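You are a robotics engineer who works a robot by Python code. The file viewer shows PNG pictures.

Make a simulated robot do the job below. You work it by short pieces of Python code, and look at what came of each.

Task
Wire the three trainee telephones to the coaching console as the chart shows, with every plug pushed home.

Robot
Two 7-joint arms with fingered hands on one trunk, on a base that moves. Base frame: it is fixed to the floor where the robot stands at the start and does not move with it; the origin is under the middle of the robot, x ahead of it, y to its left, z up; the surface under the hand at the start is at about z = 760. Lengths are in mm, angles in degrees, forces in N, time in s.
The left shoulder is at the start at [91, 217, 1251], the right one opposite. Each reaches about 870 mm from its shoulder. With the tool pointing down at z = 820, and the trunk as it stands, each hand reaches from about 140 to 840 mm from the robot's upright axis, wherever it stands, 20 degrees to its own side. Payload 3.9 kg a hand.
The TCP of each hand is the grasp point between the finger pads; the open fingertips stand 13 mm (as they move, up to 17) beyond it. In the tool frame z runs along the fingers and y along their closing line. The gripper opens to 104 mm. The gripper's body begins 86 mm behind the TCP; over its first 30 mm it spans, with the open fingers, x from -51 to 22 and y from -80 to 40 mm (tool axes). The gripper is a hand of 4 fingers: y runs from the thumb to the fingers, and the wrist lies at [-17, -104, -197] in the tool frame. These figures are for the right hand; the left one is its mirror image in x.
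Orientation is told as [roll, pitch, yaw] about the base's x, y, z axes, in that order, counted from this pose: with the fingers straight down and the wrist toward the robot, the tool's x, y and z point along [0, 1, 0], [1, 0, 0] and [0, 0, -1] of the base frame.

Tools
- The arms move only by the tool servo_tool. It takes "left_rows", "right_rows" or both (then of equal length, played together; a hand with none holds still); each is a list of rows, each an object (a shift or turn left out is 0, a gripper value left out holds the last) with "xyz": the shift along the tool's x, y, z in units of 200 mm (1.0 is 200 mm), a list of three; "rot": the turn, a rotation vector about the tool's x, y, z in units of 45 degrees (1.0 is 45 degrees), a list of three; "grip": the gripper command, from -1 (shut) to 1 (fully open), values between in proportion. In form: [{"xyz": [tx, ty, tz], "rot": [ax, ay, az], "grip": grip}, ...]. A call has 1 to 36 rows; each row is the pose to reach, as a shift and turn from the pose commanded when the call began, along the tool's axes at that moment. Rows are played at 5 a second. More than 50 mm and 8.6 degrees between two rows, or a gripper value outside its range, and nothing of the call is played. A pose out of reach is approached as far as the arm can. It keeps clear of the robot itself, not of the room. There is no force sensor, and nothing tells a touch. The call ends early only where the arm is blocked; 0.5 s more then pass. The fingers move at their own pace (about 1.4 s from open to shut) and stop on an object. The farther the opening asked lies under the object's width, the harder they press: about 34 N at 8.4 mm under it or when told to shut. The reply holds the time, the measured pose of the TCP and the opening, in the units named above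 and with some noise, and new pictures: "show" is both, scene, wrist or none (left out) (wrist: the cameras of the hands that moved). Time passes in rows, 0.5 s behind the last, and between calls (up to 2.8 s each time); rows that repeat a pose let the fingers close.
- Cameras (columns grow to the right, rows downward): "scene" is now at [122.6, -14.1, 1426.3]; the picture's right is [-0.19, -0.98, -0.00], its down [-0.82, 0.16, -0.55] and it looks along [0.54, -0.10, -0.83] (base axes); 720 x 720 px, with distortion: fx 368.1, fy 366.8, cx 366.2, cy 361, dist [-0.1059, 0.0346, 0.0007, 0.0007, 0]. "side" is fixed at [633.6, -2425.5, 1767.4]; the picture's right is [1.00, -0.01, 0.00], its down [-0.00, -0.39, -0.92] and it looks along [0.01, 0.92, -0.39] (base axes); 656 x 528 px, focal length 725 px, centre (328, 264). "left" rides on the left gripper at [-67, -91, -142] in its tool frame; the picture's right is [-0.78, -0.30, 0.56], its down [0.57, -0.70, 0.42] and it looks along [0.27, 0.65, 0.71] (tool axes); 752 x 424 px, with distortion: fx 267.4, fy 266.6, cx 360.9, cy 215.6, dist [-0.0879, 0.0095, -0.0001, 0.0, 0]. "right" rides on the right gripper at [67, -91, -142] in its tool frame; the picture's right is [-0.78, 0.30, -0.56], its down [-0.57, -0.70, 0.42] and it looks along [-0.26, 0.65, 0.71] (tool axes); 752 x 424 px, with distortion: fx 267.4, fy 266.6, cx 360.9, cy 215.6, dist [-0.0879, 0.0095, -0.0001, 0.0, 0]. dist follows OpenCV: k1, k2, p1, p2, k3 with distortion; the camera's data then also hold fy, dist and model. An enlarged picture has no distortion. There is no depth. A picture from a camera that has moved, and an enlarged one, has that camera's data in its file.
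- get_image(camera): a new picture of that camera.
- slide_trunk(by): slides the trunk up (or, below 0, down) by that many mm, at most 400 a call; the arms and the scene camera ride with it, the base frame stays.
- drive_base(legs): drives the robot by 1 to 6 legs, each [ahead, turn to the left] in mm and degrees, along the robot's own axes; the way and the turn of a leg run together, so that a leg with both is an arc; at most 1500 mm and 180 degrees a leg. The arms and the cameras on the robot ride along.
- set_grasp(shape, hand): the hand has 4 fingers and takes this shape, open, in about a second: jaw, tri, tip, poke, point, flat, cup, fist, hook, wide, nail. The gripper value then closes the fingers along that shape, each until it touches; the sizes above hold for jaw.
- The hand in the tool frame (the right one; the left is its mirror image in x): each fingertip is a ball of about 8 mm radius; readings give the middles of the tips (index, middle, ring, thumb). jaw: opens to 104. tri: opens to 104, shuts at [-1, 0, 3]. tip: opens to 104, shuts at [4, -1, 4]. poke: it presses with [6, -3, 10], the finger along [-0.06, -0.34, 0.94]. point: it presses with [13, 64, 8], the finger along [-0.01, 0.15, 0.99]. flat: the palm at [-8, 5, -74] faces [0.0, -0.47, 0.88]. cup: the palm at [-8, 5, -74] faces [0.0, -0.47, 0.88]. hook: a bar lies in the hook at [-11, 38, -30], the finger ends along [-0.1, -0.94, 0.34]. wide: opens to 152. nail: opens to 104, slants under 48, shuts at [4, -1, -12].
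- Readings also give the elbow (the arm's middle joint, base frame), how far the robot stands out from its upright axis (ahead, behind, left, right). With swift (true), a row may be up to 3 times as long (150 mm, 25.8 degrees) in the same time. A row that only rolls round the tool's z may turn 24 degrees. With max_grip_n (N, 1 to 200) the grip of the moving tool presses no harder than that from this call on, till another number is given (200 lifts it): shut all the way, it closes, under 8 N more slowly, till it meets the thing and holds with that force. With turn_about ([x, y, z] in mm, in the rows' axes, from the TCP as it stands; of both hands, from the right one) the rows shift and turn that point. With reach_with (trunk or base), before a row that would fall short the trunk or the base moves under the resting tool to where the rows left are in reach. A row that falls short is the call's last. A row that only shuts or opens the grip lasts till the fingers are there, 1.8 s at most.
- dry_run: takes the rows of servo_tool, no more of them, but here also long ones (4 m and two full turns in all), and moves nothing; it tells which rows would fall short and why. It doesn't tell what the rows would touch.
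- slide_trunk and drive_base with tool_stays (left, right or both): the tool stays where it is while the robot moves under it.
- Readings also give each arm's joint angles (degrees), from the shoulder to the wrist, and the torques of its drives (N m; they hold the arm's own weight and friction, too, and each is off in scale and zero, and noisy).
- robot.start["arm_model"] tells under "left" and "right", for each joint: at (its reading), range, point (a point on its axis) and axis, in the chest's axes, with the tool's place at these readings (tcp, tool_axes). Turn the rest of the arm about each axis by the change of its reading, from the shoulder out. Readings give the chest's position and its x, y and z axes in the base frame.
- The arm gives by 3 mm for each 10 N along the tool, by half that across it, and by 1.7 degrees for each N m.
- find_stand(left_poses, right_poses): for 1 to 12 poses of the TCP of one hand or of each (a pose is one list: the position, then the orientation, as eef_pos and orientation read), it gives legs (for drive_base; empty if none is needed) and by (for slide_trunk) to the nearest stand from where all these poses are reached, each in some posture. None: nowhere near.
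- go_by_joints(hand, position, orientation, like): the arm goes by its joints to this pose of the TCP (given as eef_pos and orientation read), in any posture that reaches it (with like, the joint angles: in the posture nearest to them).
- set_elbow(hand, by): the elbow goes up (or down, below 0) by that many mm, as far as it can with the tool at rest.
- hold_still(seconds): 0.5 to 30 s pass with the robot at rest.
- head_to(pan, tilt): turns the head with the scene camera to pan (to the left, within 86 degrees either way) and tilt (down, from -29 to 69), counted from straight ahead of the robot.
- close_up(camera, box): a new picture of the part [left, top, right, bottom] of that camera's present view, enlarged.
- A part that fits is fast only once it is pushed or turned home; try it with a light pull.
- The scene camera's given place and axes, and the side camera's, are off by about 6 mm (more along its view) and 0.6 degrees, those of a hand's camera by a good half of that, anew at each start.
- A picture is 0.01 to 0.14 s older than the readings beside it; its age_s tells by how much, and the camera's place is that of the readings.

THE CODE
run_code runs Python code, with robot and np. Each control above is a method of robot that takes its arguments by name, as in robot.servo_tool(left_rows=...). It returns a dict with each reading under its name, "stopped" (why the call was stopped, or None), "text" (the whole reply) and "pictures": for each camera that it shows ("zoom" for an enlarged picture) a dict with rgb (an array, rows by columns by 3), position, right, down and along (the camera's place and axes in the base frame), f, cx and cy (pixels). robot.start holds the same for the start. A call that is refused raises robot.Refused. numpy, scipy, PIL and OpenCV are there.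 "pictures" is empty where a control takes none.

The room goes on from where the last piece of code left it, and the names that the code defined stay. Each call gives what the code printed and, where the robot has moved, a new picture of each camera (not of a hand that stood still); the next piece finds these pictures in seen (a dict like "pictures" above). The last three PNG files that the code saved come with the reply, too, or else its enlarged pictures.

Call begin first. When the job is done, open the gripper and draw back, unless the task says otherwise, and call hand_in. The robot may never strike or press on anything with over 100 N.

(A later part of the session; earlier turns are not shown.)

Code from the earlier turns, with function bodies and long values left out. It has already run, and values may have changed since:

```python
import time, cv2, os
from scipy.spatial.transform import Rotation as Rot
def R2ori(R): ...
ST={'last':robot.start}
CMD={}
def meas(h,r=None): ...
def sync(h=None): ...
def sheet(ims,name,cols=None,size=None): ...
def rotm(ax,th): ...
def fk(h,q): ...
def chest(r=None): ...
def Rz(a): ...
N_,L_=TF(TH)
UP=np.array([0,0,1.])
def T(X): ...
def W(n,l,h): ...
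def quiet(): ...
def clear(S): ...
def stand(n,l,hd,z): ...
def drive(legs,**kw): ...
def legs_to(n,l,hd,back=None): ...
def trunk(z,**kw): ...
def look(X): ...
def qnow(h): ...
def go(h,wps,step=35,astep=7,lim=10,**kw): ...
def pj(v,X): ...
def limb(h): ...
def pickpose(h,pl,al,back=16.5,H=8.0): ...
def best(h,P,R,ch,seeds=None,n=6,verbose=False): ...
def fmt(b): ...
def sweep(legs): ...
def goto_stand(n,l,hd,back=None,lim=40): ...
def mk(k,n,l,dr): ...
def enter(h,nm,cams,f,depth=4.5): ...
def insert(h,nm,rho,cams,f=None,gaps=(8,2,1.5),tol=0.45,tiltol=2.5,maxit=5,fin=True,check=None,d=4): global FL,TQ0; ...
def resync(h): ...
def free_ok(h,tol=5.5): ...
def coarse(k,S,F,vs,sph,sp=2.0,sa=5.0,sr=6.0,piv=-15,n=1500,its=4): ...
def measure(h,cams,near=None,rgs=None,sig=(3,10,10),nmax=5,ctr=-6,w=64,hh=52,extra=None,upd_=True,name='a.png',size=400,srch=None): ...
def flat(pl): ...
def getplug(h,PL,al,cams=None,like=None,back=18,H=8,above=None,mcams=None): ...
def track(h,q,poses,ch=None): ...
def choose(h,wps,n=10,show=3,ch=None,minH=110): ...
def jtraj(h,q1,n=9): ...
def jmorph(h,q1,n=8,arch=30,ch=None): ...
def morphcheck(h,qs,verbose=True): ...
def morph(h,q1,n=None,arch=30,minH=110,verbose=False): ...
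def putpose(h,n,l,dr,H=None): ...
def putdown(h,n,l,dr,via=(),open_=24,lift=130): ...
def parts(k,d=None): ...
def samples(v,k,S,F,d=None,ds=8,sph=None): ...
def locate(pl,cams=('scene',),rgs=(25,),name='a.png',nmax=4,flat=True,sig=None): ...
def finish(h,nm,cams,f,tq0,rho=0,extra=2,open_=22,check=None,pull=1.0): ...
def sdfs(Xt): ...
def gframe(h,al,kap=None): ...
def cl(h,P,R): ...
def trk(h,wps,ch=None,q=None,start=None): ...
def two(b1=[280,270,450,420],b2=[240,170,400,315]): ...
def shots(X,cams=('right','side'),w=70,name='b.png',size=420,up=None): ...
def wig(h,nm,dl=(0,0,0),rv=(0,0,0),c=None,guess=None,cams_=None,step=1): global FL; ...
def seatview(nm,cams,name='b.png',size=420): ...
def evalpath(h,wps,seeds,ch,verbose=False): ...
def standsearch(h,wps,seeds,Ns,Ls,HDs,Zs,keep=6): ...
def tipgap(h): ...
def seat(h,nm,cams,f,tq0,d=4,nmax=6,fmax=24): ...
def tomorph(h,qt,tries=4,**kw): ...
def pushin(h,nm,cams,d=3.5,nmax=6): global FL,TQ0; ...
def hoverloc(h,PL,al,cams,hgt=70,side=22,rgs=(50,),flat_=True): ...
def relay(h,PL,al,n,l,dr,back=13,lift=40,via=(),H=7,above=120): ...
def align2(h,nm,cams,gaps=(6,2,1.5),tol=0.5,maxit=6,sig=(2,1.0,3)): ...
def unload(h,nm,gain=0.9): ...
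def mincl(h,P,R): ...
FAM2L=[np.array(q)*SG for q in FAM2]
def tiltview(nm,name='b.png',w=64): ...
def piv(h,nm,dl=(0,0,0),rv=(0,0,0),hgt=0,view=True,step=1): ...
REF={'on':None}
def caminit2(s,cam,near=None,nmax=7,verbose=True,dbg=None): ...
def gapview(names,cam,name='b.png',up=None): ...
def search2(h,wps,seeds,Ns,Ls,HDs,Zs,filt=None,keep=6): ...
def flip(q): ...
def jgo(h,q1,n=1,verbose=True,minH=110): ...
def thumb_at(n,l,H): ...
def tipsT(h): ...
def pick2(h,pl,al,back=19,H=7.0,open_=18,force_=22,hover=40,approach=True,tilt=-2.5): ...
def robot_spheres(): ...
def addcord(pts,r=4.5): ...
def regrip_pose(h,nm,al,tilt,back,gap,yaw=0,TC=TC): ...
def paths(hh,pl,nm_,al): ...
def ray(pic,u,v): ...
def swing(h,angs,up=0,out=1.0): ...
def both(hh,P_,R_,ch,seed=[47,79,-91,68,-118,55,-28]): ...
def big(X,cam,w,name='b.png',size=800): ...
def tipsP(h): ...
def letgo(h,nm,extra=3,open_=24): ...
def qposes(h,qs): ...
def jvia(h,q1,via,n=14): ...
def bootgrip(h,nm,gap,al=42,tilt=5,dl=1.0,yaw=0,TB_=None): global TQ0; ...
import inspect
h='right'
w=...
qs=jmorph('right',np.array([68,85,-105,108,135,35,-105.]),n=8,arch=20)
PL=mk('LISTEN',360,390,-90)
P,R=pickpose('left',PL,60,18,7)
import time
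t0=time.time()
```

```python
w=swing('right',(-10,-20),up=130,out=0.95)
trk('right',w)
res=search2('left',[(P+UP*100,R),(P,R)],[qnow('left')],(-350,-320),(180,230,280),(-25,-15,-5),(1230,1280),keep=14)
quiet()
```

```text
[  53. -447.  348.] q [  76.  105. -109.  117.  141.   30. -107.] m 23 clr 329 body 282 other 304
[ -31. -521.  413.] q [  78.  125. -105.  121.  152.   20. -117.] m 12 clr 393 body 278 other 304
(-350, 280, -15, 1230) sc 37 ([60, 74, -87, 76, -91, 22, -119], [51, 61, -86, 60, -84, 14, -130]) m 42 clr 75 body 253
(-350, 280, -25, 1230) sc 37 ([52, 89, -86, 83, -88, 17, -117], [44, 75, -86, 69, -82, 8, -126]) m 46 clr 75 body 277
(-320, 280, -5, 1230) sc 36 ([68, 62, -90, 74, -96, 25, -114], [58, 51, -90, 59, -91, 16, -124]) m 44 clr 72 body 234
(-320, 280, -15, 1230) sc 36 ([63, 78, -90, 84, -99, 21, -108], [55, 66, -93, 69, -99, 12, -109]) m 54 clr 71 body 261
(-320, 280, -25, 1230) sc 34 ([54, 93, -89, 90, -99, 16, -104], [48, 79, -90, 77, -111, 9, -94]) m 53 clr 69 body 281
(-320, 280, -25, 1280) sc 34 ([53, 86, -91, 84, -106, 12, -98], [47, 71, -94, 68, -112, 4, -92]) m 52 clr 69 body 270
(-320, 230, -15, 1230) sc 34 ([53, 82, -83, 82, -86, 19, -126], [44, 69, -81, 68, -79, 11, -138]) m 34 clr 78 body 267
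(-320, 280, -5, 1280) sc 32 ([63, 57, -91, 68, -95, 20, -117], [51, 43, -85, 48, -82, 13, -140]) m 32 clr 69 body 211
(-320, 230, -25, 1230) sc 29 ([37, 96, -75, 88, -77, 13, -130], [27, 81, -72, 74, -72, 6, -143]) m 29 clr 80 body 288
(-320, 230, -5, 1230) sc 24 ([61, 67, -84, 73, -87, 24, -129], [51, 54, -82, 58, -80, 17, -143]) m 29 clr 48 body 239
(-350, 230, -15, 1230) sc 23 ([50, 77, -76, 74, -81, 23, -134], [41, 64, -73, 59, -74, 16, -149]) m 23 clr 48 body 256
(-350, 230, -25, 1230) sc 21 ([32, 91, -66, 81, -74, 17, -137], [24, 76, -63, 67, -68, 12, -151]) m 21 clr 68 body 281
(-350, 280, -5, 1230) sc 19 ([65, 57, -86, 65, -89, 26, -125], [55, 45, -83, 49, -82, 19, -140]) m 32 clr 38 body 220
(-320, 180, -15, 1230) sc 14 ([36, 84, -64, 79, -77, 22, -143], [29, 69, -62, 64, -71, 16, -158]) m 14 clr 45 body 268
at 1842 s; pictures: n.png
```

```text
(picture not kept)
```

```python
ch=stand(-325,285,-18,1240)
o=evalpath('left',[(P+UP*100,R),(P,R),(P+UP*200+L_*40,R),(P+UP*440+L_*20,R)],[qnow('left')],ch); print(o[1].round(),o[2].round(),np.round(o[3:]))
qm=o[2]; ch2=stand(-325,285,-18,1480)
Pm=P+UP*680+L_*20
for a1 in (0,20,40,60):
  for a2 in (0,20,40):
    for n_ in (370,250):
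        Rt=rotm(L_,np.radians(-a1))@rotm(N_,np.radians(-a2))@R
        o=evalpath('left',[(Pm,R),(W(n_,400,870),Rt)],[qm],ch2)
        a=Rt@R.T@PL['F'][:,0]
        print(a1,a2,n_,'toolz',np.round([Rt[:,2]@N_,Rt[:,2]@L_,Rt[2,2]],2),'plug z %.2f'%a[2],o[2].round(),np.round(o[3:]))
quiet()
```

```text
[  60.   80.  -90.   84. -100.   20. -106.] [  84.  101.  -75.   91.  -77.   59. -124.] [ 46.  71. 263.]
0 0 370 toolz [ 0.   -0.5  -0.87] plug z -0.00 [ 100.   83.  -61.   65.  -85.   86. -126.] [ 29. 438. 254.]
0 0 250 toolz [ 0.   -0.5  -0.87] plug z -0.00 [  97.  100.  -55.   92.  -78.   90. -114.] [ 25. 438. 273.]
0 20 370 toolz [ 0.   -0.77 -0.64] plug z 0.34 [  89.   92.  -60.   71.  -66.   71. -123.] [ 44. 438. 269.]
0 20 250 toolz [ 0.   -0.77 -0.64] plug z 0.34 [  87.  113.  -58.   99.  -58.   68. -114.] [ 34. 438. 281.]
0 40 370 toolz [ 0.   -0.94 -0.34] plug z 0.64 [  77.  100.  -61.   80.  -41.   52. -127.] [ 44. 438. 280.]
0 40 250 toolz [ 0.   -0.94 -0.34] plug z 0.64 [  81.  124.  -67.  108.  -32.   46. -125.] [ 23. 438. 276.]
20 0 370 toolz [ 0.3  -0.5  -0.81] plug z -0.00 [  93.   96.  -59.   86.  -90.   65. -120.] [ 47. 438. 271.]
20 0 250 toolz [ 0.3  -0.5  -0.81] plug z -0.00 [  92.  113.  -53.  109.  -83.   69. -111.] [ 34. 438. 242.]
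20 20 370 toolz [ 0.22 -0.77 -0.6 ] plug z 0.32 [  82.  103.  -60.   88.  -65.   46. -128.] [ 43. 438. 280.]
20 20 250 toolz [ 0.22 -0.77 -0.6 ] plug z 0.32 [  85.  125.  -61.  112.  -59.   44. -122.] [ 22. 438. 274.]
20 40 370 toolz [ 0.12 -0.94 -0.32] plug z 0.60 [  71.  107.  -64.   93.  -23.   29. -155.] [ 17. 436. 281.]
20 40 250 toolz [ 0.12 -0.94 -0.32] plug z 0.60 [  87.  130.  -79.  119.  -22.   26. -152.] [ 17. 437. 271.]
40 0 370 toolz [ 0.56 -0.5  -0.66] plug z 0.00 [  87.  106.  -59.  103. -104.   44. -108.] [ 41. 438. 280.]
40 0 250 toolz [ 0.56 -0.5  -0.66] plug z 0.00 [  89.  125.  -54.  124.  -96.   47. -102.] [ 20. 438. 204.]
40 20 370 toolz [ 0.41 -0.77 -0.49] plug z 0.26 [  77.  111.  -64.  100.  -62.   18. -137.] [ 35. 438. 281.]
40 20 250 toolz [ 0.41 -0.77 -0.49] plug z 0.26 [  86.  133.  -69.  123.  -62.   18. -130.] [ 14. 438. 236.]
40 40 370 toolz [ 0.22 -0.94 -0.26] plug z 0.49 [  86.  112.  -86.  111.   49.   10. -171.] [-395.  436.  281.]
40 40 250 toolz [ 0.22 -0.94 -0.26] plug z 0.49 [ 130.  134. -121.  123.  -28.   15. -171.] [ -9. 437. 276.]
60 0 370 toolz [ 0.75 -0.5  -0.43] plug z 0.00 [  82.  112.  -59.  116. -143.   33.  -75.] [ 21. 438. 278.]
60 0 250 toolz [ 0.75 -0.5  -0.43] plug z 0.00 [  88.  132.  -56.  138. -132.   36.  -72.] [  6. 438. 176.]
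60 20 370 toolz [ 0.56 -0.77 -0.32] plug z 0.17 [  85.  113.  -77.  104.  -92.   -5. -118.] [ 32. 437. 281.]
60 20 250 toolz [ 0.56 -0.77 -0.32] plug z 0.17 [  76.  138.  -69.  128.  -74.  -10. -128.] [  9. 437. 218.]
60 40 370 toolz [ 0.3  -0.94 -0.17] plug z 0.32 [ 169.  140. -146.   98.   -6.   22. -171.] [-436.  380.  281.]
60 40 250 toolz [ 0.3  -0.94 -0.17] plug z 0.32 [ 169.  146. -146.  118.  -57.   22. -171.] [-57. 352. 255.]
at 1842 s; pictures: n.png
```

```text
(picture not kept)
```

```python
REF['on']=None
PL=locate(mk('LISTEN',360,390,-90),('scene',),rgs=(40,),name=None)
PLb=locate(mk('LISTEN',396,390,-90),('scene',),rgs=(40,),name=None)
sheet(PL['ims']+PLb['ims'],'a.png',size=300)
r=go('right',swing('right',(-8,-15),up=130,out=0.97))
lg=legs_to(-325,285,-18); print(np.round(lg),sweep(lg))
```

```text
plug at [360.5 391.1   5.9] dir -88.8 pitch -0.4 roll 0.0 [(136, 0.4)]
plug at [396.3 391.2   5.9] dir -89.2 pitch -0.4 roll -0.1 [(135, 0.4)]
[[  0.  64.]
 [184.   0.]
 [  0. -72.]] (np.float64(145.3005674234358), 'chart')
at 1844 s; pictures: scene, right, side, a.png
```

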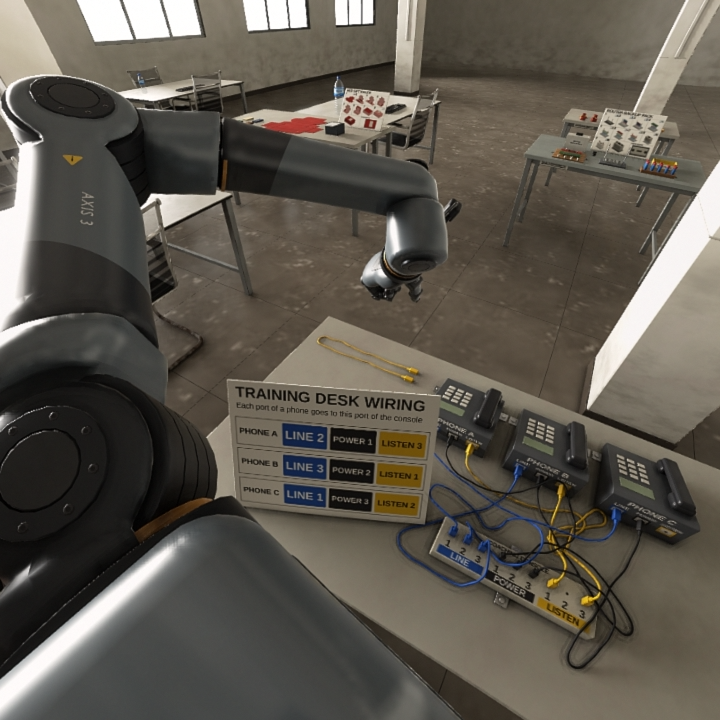

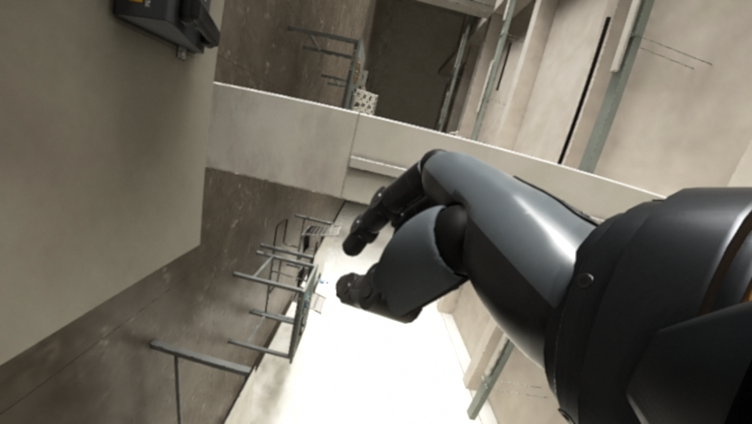

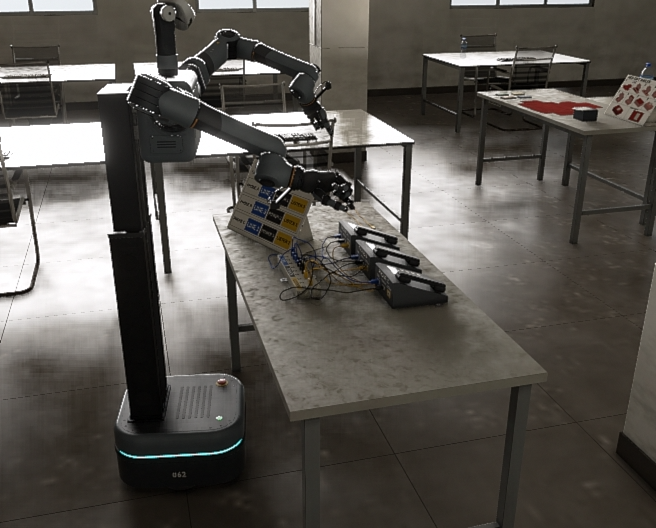

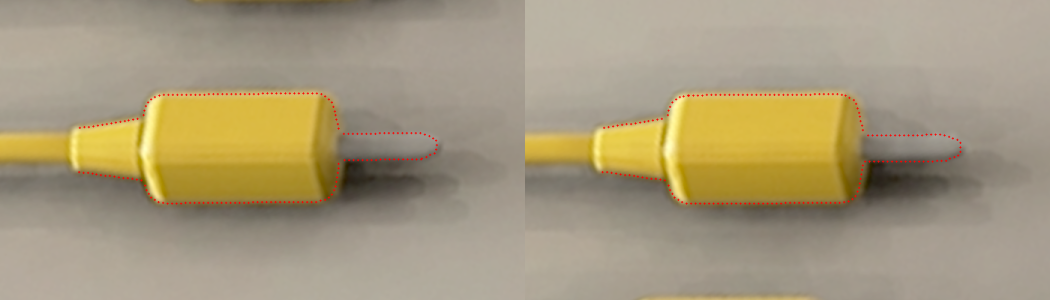

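```python
r=goto_stand(-325,285,-18)
print(r.get('stopped'))
print(T(meas('left')[0]).round(),T(meas('right')[0]).round())
look(W(370,400,0)); quiet()
```

```text
legs [[0.0, 64.0], [184.0, 0.0], [0.0, -72.0]] sweep (np.float64(145.3005674234358), 'chart')
stand [-320.  286.] -20.0 z 1359.1
None
[351. 415. 413.] [  12. -408.  412.]
at 1852 s; pictures: scene, right, left, side, n.png
```

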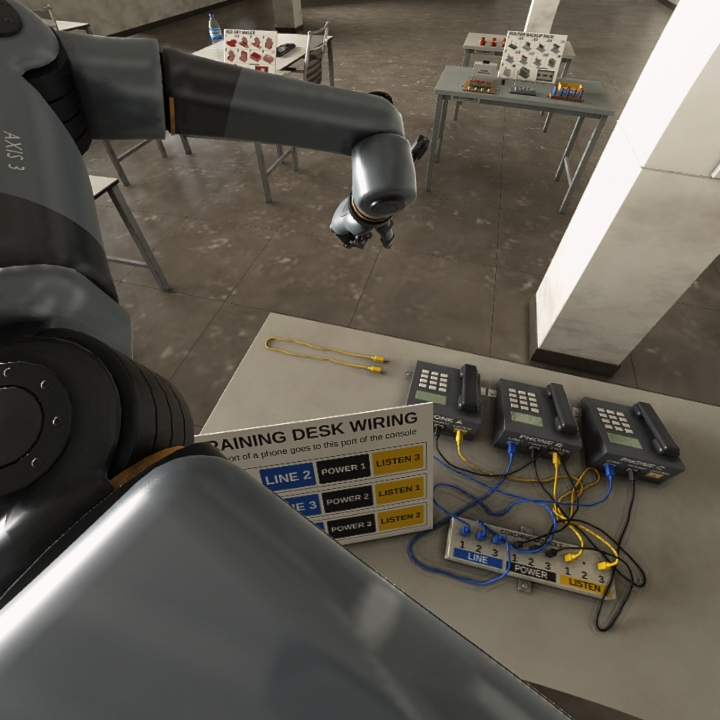

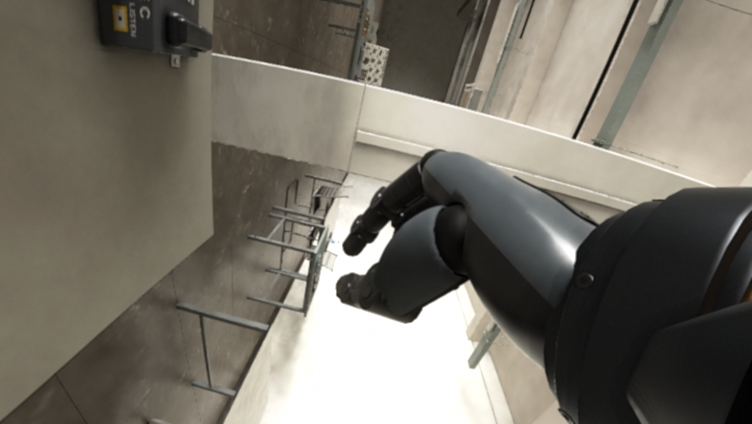

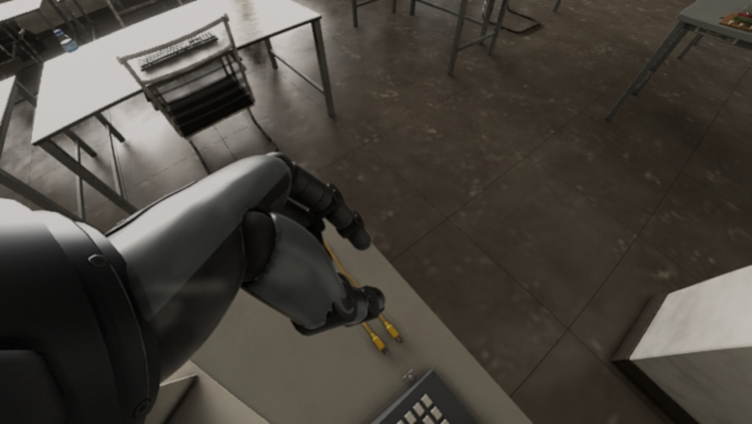

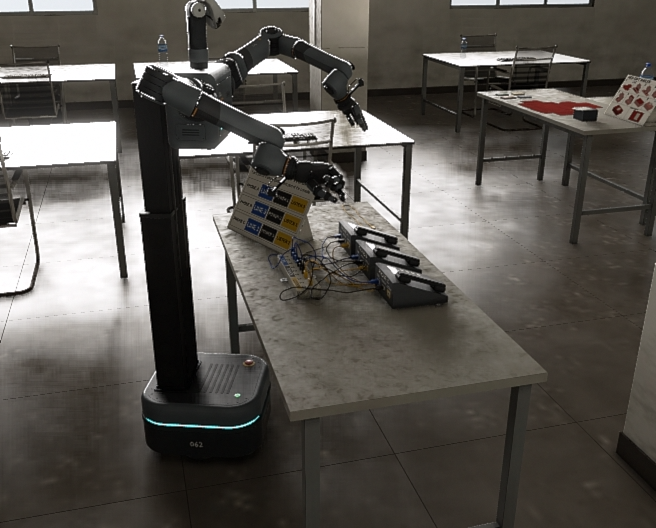

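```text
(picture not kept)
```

```python
h='left'
PL=locate(flat(PL),('scene',),rgs=(40,),name=None)
P,R=pickpose(h,PL,60,18,7)
r=trunk(1250)
print({k:round(v) for k,v in clear(np.concatenate([limb('left'),limb('right')]))[2].items() if v<200})
w=[(P+UP*260,R),(P+UP*150,R)]
trk(h,w)
r=go(h,w)
print(qnow(h).round())
look(W(370,400,0))
PL=hoverloc(h,PL,60,('left','scene'))
print(qnow(h).round())
```

```text
plug at [360.2 390.6   5.7] dir -88.3 pitch -1.2 roll 0.3 [(136, 0.3)]
{'chart': 191}
[360. 414. 268.] q [  94.   97. -113.   98.  -88.   29. -110.] m 34 clr 187 body 264 other 305
[360. 414. 158.] q [  85.   85. -118.   90.  -98.   16.  -96.] m 29 clr 153 body 273 other 306
[  83.   86. -116.   90.  -97.   16.  -98.]
plug at [361.2 390.9   6. ] dir -89.4 pitch 0.1 roll 0.8 [(141, 0.2), (137, 0.0)]
[  70.   80. -109.   88. -123.   14.  -74.]
at 1860 s; pictures: scene, right, left, side, a.png
```

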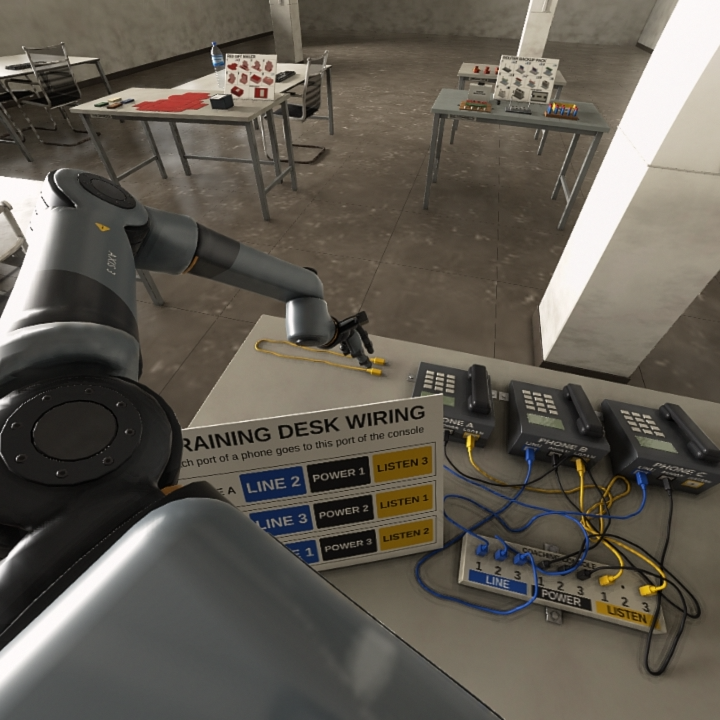

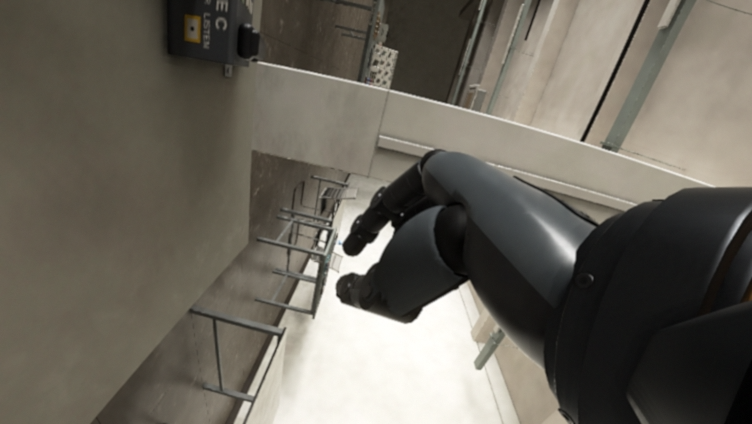

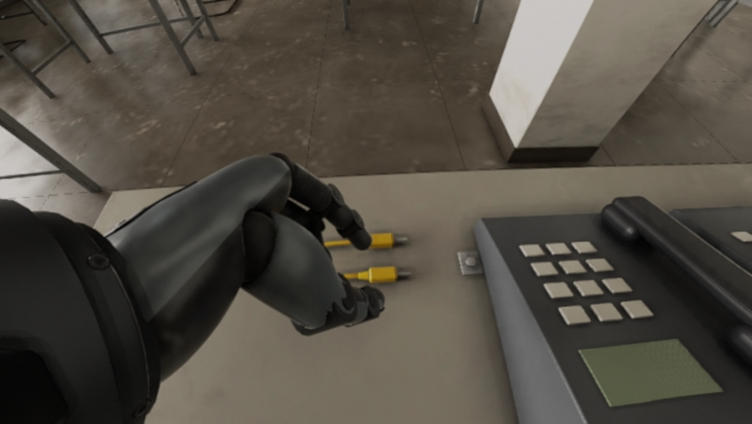

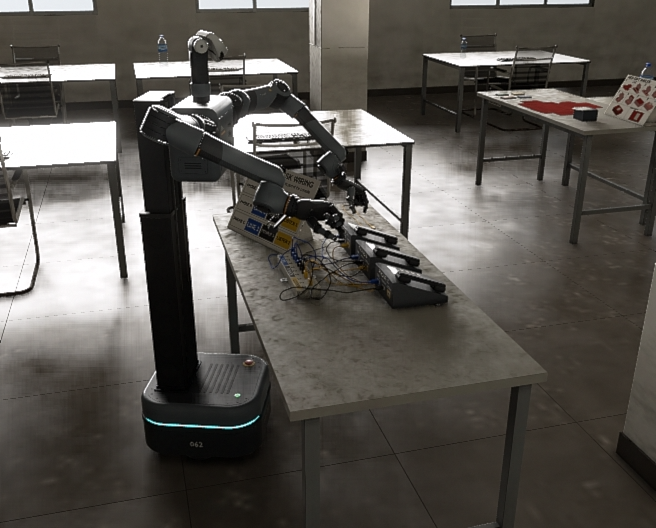

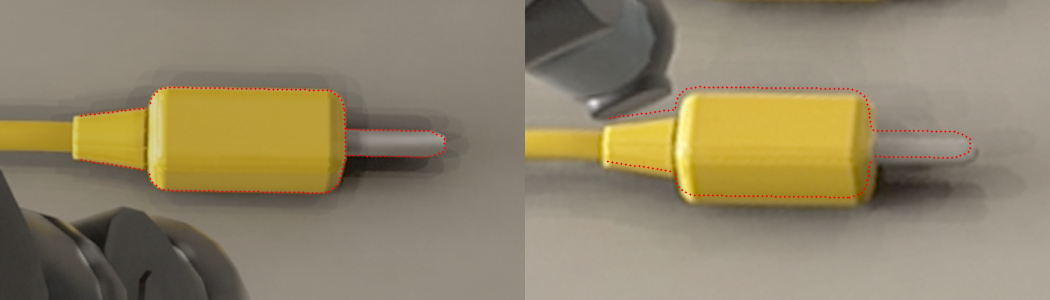

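```python
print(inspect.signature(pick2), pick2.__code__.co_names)
r=pick2(h,PL,60,back=19,tilt=-3,yaw=5,open_=17.5,force_=22)
print(tipsT(h), qnow(h).round())
big(meas(h)[0],'left',90,size=600)
```

```text
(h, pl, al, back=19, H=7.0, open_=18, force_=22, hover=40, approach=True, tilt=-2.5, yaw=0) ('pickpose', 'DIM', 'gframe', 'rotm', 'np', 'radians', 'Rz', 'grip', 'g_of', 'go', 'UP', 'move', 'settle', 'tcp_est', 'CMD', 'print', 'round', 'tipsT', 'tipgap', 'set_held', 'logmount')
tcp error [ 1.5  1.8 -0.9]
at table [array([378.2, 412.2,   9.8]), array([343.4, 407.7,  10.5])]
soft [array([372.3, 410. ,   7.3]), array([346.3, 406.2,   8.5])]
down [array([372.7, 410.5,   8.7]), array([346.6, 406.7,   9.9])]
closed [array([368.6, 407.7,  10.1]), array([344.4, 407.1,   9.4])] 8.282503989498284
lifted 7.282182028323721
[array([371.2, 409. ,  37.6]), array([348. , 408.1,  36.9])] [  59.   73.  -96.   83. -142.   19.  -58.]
at 1872 s; pictures: scene, left, side, b.png
```

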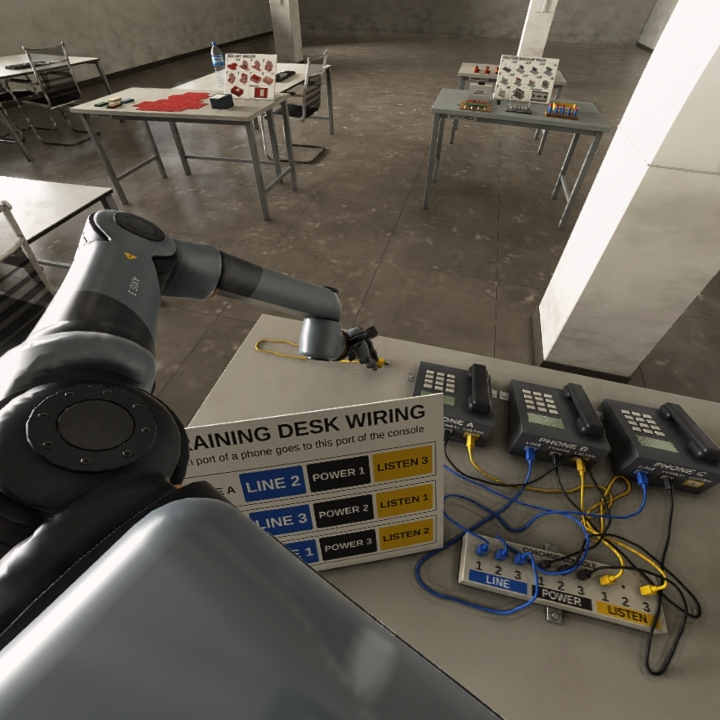

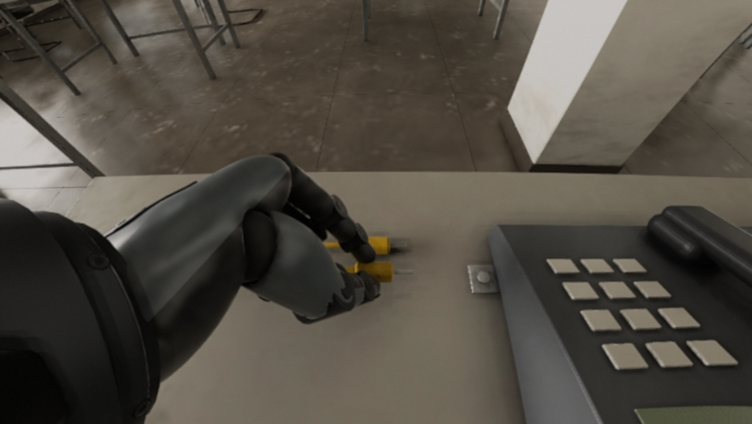

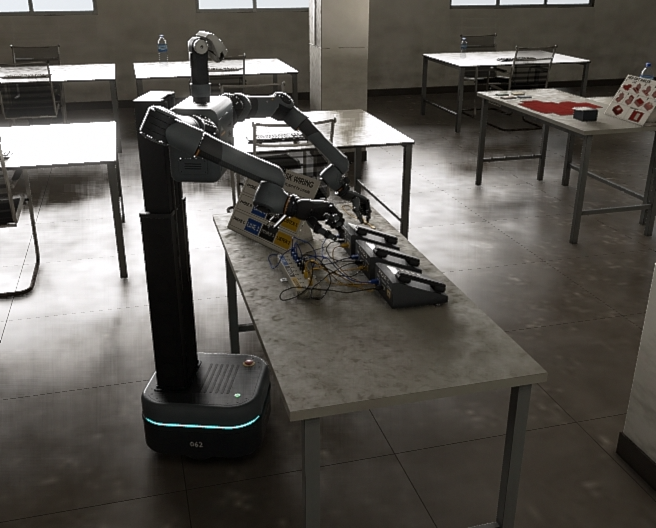

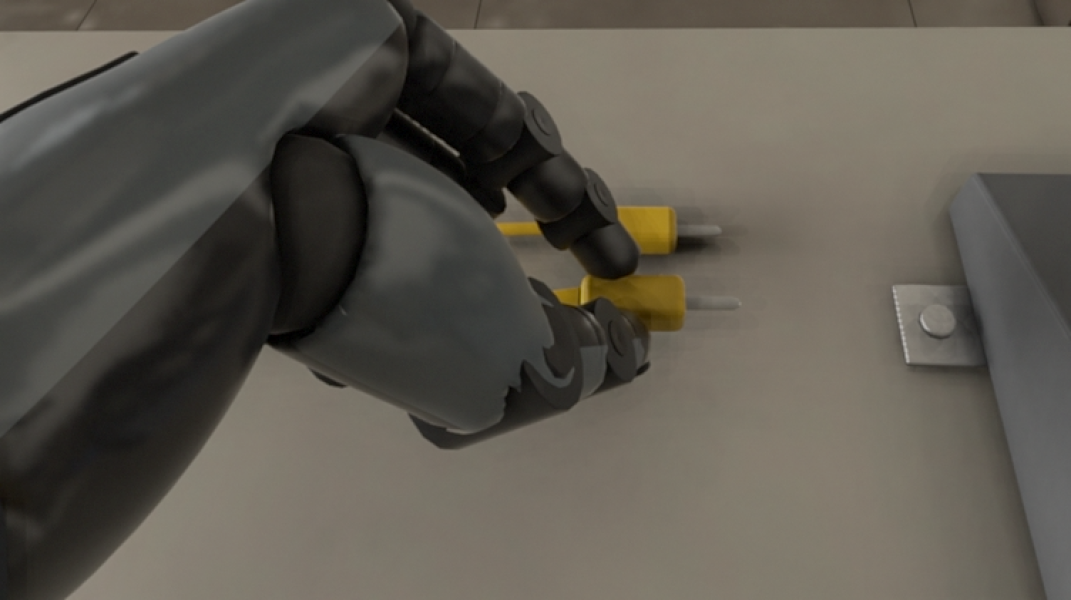

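```python
p,R0=CMD[h]
Rt=lambda a1,a2: rotm(L_,np.radians(-a1))@rotm(N_,np.radians(-a2))@R0
w=[(W(362,450,150),Rt(0,5)),(W(365,490,300),Rt(0,15)),(W(370,490,430),Rt(5,20))]
trk(h,w)
r=go(h,w,step=22)
print(qnow(h).round(),tipgap(h))
look(W(370,480,150)); quiet()
```

```text
[362. 450. 150.] q [  83.   89. -120.   90. -103.    8.  -89.] m 27 clr 77 body 276 other 306
[365. 490. 300.] q [  71.  110. -100.   99.  -40.   17. -153.] m 19 clr 168 body 281 other 307
[370. 490. 430.] q [  78.  117.  -92.   99.  -42.   28. -147.] m 20 clr 221 body 285 other 307
OFF left 2.0 47.7 []
[  73.  117.  -87.   99.  -40.   28. -148.] 7.0958870797378175
at 1878 s; pictures: scene, left, side, n.png
```

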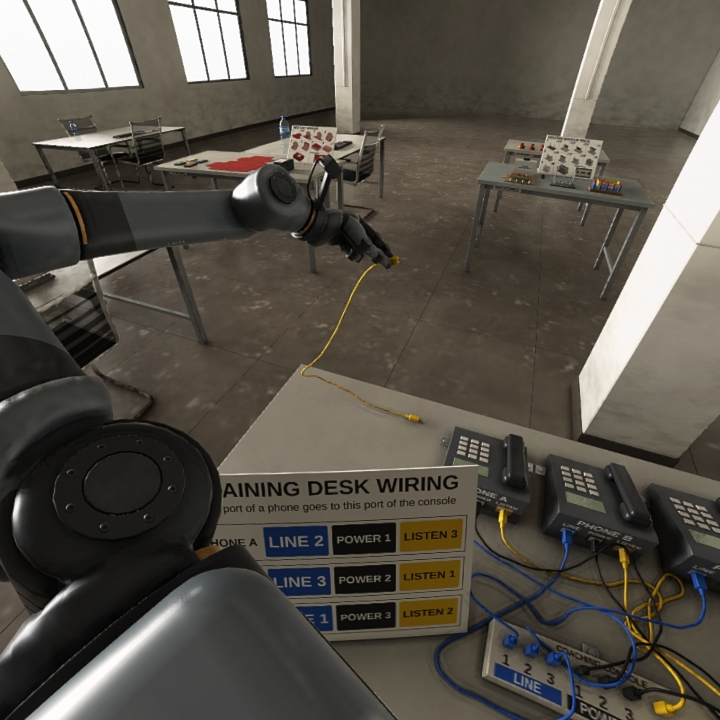

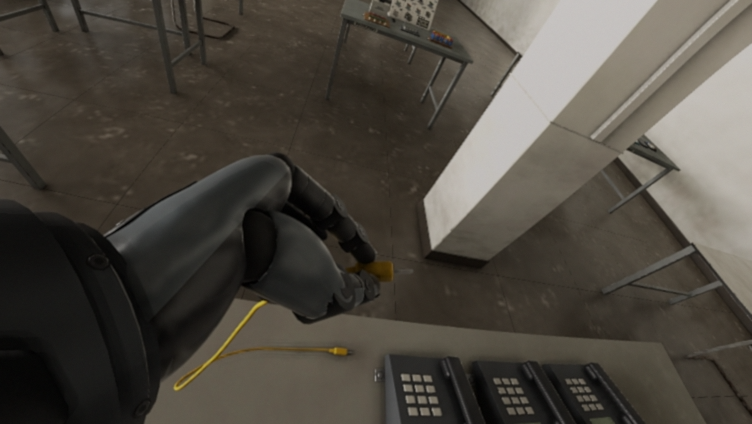

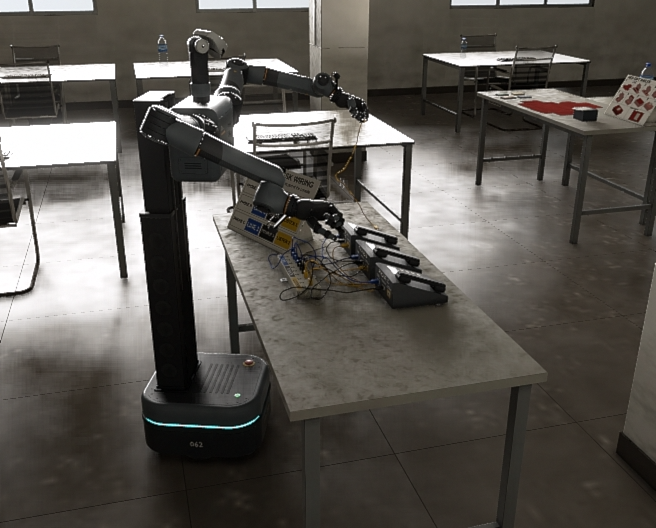

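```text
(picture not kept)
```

```python
print(ST['last']['text'][:1500])
c,C=chest(); pf,Qf,_,_=fk(h,qnow(h)); Rf=C@Qf
ang=lambda A,B: np.degrees(Rot.from_matrix(A.T@B).magnitude())
print('fk vs plan',ang(Rf,Rt(5,20)),'meas vs plan',ang(meas(h)[1],Rt(5,20)),'CMD vs plan',ang(CMD[h][1],Rt(5,20)), R2ori(Rt(5,20)))
quiet()
```

```text
t: 1877.8
left_eef_pos: [796.3, 420.8, 1190.7]
left_orientation: [-50.1, 8.3, 32.2]
left_finger_gap: 6.1
left_shape: tip
left_fingertips: [[-8.2, 8.8, 3.8], [11.4, -2.0, -57.9], [30.6, -5.8, -63.4], [-0.4, -12.9, 2.5]]
left_joint angles: [73.0, 117.0, -87.3, 98.7, -40.4, 27.8, -148.1]
left_joint torques: [7.96, 6.58, 8.92, -3.31, 0.97, -0.62, 0.02]
left_elbow: [293.8, 530.7, 1356.6]
right_eef_pos: [678.5, -537.0, 1065.4]
right_orientation: [-64.0, -7.1, 38.6]
right_finger_gap: 15.8
right_shape: tip
right_fingertips: [[8.2, 13.6, 3.5], [-10.8, -3.1, -45.7], [-29.8, -7.3, -53.5], [0.4, -16.6, 3.4]]
right_joint angles: [76.7, 118.6, -101.5, 119.7, 154.8, 19.4, -118.7]
right_joint torques: [7.17, 4.85, 9.09, -1.45, -0.57, 0.73, 0.07]
right_elbow: [194.9, -452.2, 1353.3]
trunk travel left (down, up): [-704.0, 236.0]
robot x, y, heading: [175.7, 49.9, -5.3]
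stands out: [608.0, 236.0, 605.0, 563.0]
chest position: [179.1, 48.1, 1250.2]
chest axes: [[0.9959, -0.0904, -0.0001], [0.0904, 0.9959, 0.0], [0.0001, 0.0, 1.0]]
head pan, tilt: [41.5, 40.6]
fk vs plan 0.34938291964161905 meas vs plan 47.66494350073038 CMD vs plan 47.66494350073038 [-18.16  -9.87   0.7 ]
at 1878 s; pictures: n.png
```

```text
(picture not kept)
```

```python
Rpick=R0.copy(); R0=np.array([[0,1,0],[1,0,0],[0,0,-1.]])
Rt=lambda a1,a2: rotm(L_,np.radians(-a1))@rotm(N_,np.radians(-a2))@Rpick
sync()
for hh in ('left','right'):
    c,C=chest(); pf,Qf,_,_=fk(hh,qnow(hh)); print(hh,ang(C@Qf,meas(hh)[1]),np.linalg.norm(C@pf+c-meas(hh)[0]))
print(ang(CMD[h][1],Rt(5,20)))
# which globals do my helpers rely on (so as not to overwrite them)
import types
used=set()
for k_,v_ in list(globals().items()):
    if isinstance(v_,types.FunctionType):
        def names(co):
            s=set(co.co_names)
            for c_ in co.co_consts:
                if isinstance(c_,types.CodeType): s|=names(c_)
            return s
        used|={n for n in names(v_.__code__) if n in globals() and not isinstance(globals()[n],(types.FunctionType,types.ModuleType,type))}
print(sorted(used))
quiet()
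```

```text
left 0.17841702921461589 1.0667128161782378
right 0.03549924922580738 0.7898241728598172
0.5255671950914893
['AMc', 'AREA', 'CF', 'CMD', 'CORR', 'CS', 'DIM', 'DONE', 'EXTRA', 'FAM1', 'FAM2', 'FL', 'FRC', 'FREE', 'HAND', 'HELD', 'HV', 'KAP', 'LAY', 'L_', 'MOUNT', 'MT', 'N_', 'OBS', 'O_', 'PORT', 'R0', 'REF', 'Rn', 'Rpick', 'SIZE', 'ST', 'TB', 'TH', 'TQ0', 'UP', 'ZT', '_an', '_sg', '_sp', 'cBR', 'c_', 'cam', 'cams', 'n', 'rng', 'robot', 'tips', 'x']
at 1878 s; pictures: n.png
```

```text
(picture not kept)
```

```python
r=trunk(1480)
print(T(meas(h)[0]).round())
w=[(W(375,470,760),Rt(8,20)),(W(370,440,880),Rt(10,20))]
trk(h,w)
r=go(h,w,step=15)
print(qnow(h).round(),tipgap(h),chest()[0][2])
robot.hold_still(seconds=1.5)
look(W(370,440,420))
z=robot.close_up(camera='side',box=[240,0,480,260]); sheet([z['pictures']['zoom']['rgb']],'b.png',size=800)
```

```text
[371. 487. 659.]
[375. 470. 760.] q [  82.  116.  -80.   94.  -53.   40. -134.] m 29 clr 435 body 284 other 306
[370. 440. 880.] q [  92.  107.  -68.   84.  -65.   57. -122.] m 32 clr 437 body 281 other 305
[  88.  108.  -64.   84.  -64.   57. -122.] 6.668480319597961 1479.4
at 1889 s; pictures: scene, right, left, side, b.png
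```

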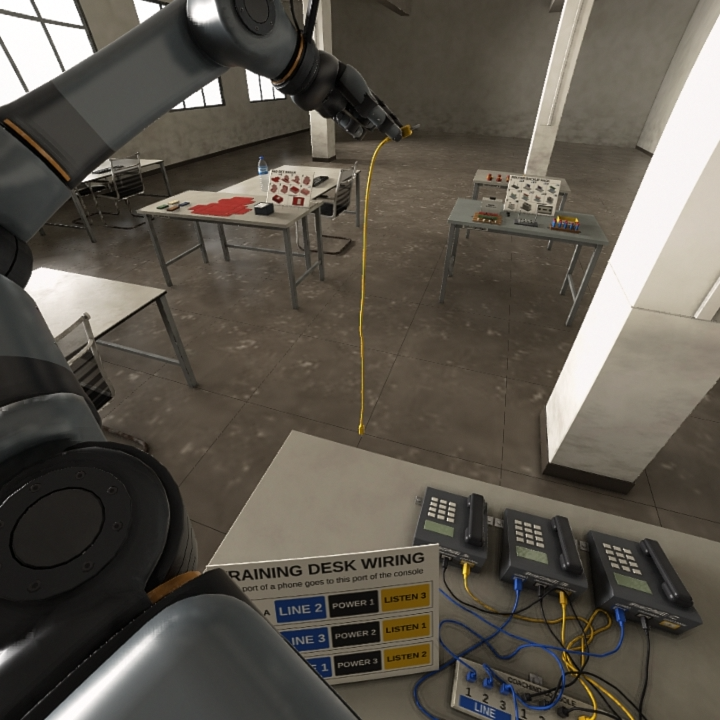

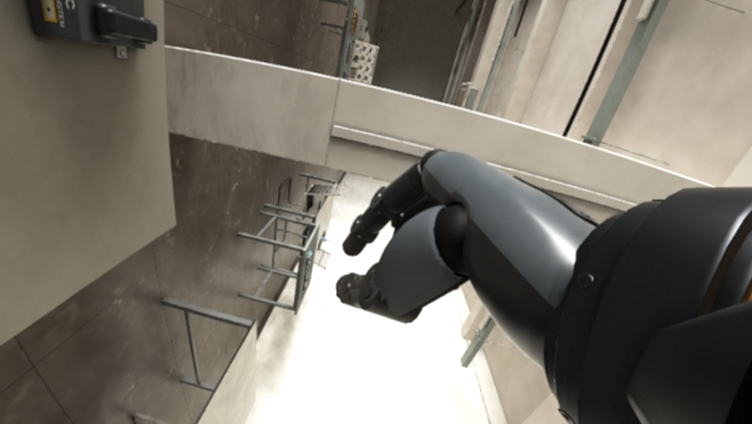

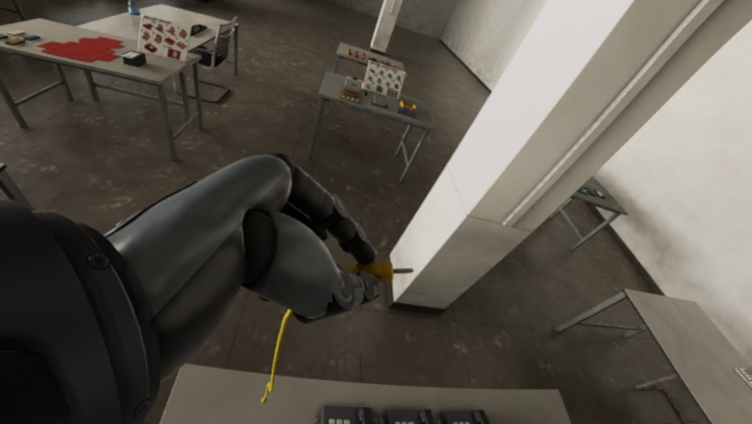

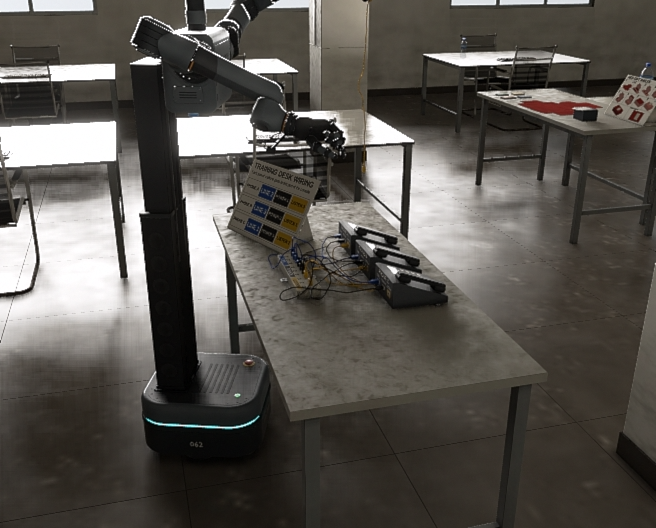

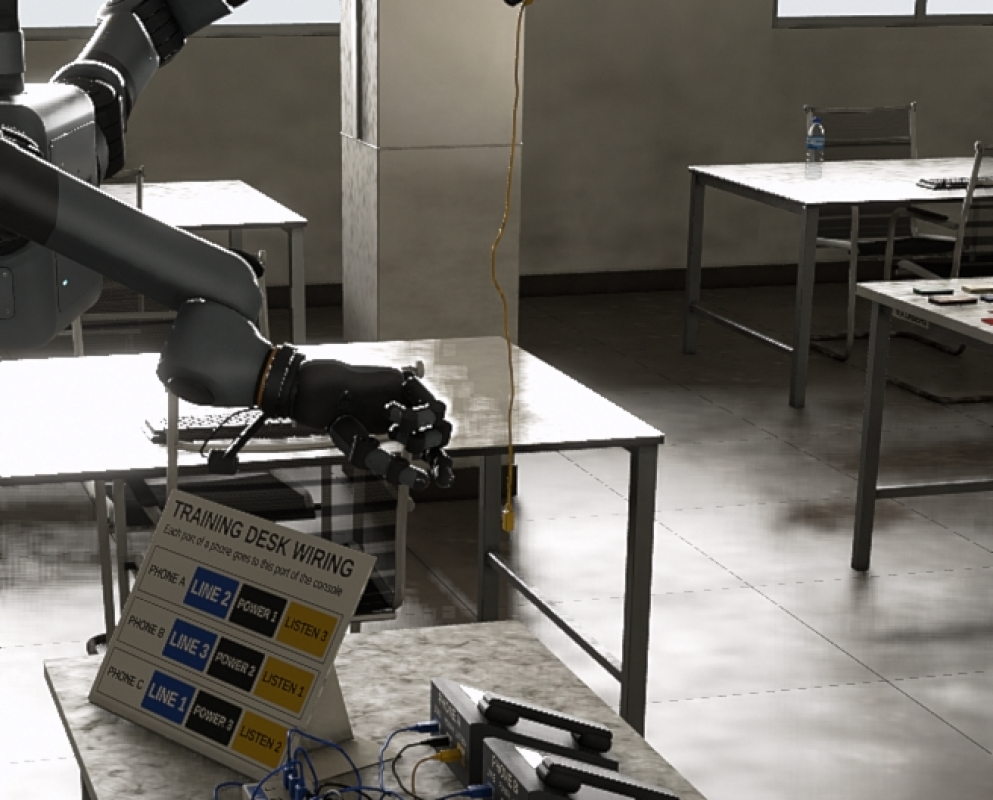

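```python
r=go(h,[(W(365,440,905),Rt(12,20))],step=10)
lg=legs_to(-450,-470,-26,back=False); print(np.round(lg),sweep(lg))
r=drive([lg[0]])
print(r.get('stopped'),T(meas(h)[0]).round(),tipgap(h))
look(meas(h)[0]-UP*600); quiet()
```

```text
[[  0. -80.]
 [766.   0.]
 [  0.  74.]] (np.float64(432.58171206083637), 'chart')
STOPPED: stopped in leg 1: the robot was blocked (the scanner: something stands in the base's way); the commanded pose is now the measured one
stand [-322.  285.] -90.9 z 1479.4
stopped in leg 1: the robot was blocked (the scanner: something stands in the base's way); the commanded pose is now the measured one [  51. -311.  906.] 7.107141753146362
at 1900 s; pictures: scene, right, left, side, n.png
```

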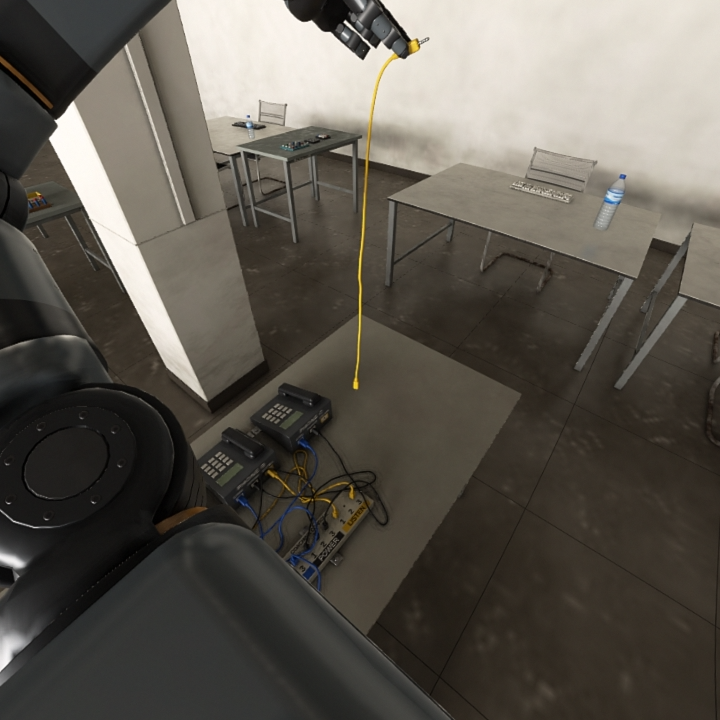

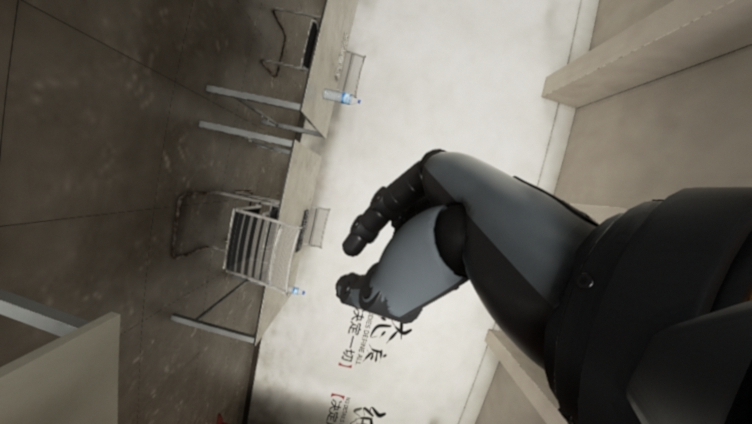

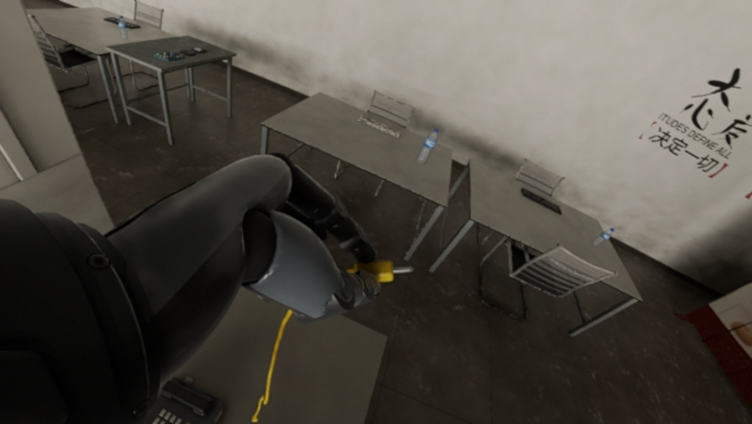

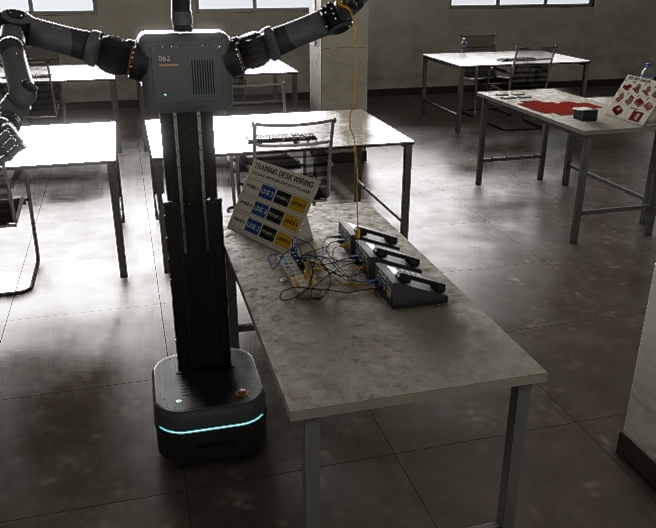

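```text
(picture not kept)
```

```python
z=robot.close_up(camera='side',box=[190,190,290,300]); a_=z['pictures']['zoom']
im=(255*(a_['rgb']/255.)**0.6).astype(np.uint8).copy()
for l in (770,600,480,380,285,0):
    u=pj(a_,np.array([W(-212,l,0)]))[0]; cv2.circle(im,(int(u[0]),int(u[1])),3,(0,255,0),-1); cv2.putText(im,str(l),(int(u[0])+5,int(u[1])),0,0.5,(0,255,0),1)
sheet([im],'b.png',size=800)
print(ST['last']['text'][-500:])
```

```text
Traceback (most recent call last):
  File "code330", line 4, in <module>
    u=pj(a_,np.array([W(-212,l,0)]))[0]; cv2.circle(im,(int(u[0]),int(u[1])),3,(0,255,0),-1); cv2.putText(im,str(l),(int(u[0])+5,int(u[1])),0,0.5,(0,255,0),1)
      ~~^^^^^^^^^^^^^^^^^^^^^^^^^^^^
  File "code30", line 20, in pj
    c=(X-v['position'])@v['_R']; return np.stack([v['f']*c[:,0]/c[:,2]+v['cx'],v['f']*c[:,1]/c[:,2]+v['cy']],1)
                        ~^^^^^^
KeyError: '_R'
at 1903 s; pictures: 5511_zoom.png
```

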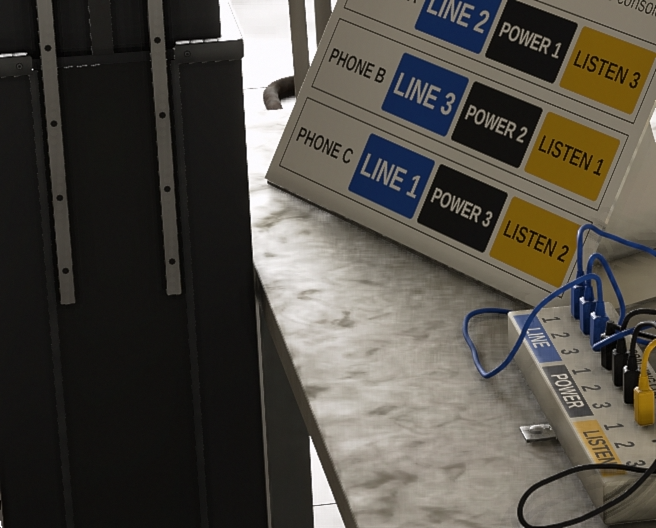

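```python
def pz(v,X):
    d=np.array(X)-v['position']; return np.array([v['cx']+v['f']*(d@v['right'])/(d@v['along']),v['cy']+v['f']*(d@v['down'])/(d@v['along'])])
print([(l,pz(a_,W(-212,l,0)).round().tolist()) for l in (600,500,400,300)])
r=drive([[0,31]])
print(r.get('stopped'),T(meas(h)[0]).round())
if not r.get('stopped'):
    r=drive([[-160,0]]); print(r.get('stopped'),T(meas(h)[0]).round(),tipgap(h))
look(meas(h)[0]-UP*600); quiet()
```

```text
[(600, [224.0, 169.0]), (500, [240.0, 208.0]), (400, [256.0, 250.0]), (300, [274.0, 295.0])]
stand [-321.  283.] -59.4 z 1478.5
None [306. -31. 905.]
stand [-401.  421.] -59.1 z 1478.7
None [227. 108. 903.] 7.725302948539984
at 1909 s; pictures: scene, right, left, side, n.png
```

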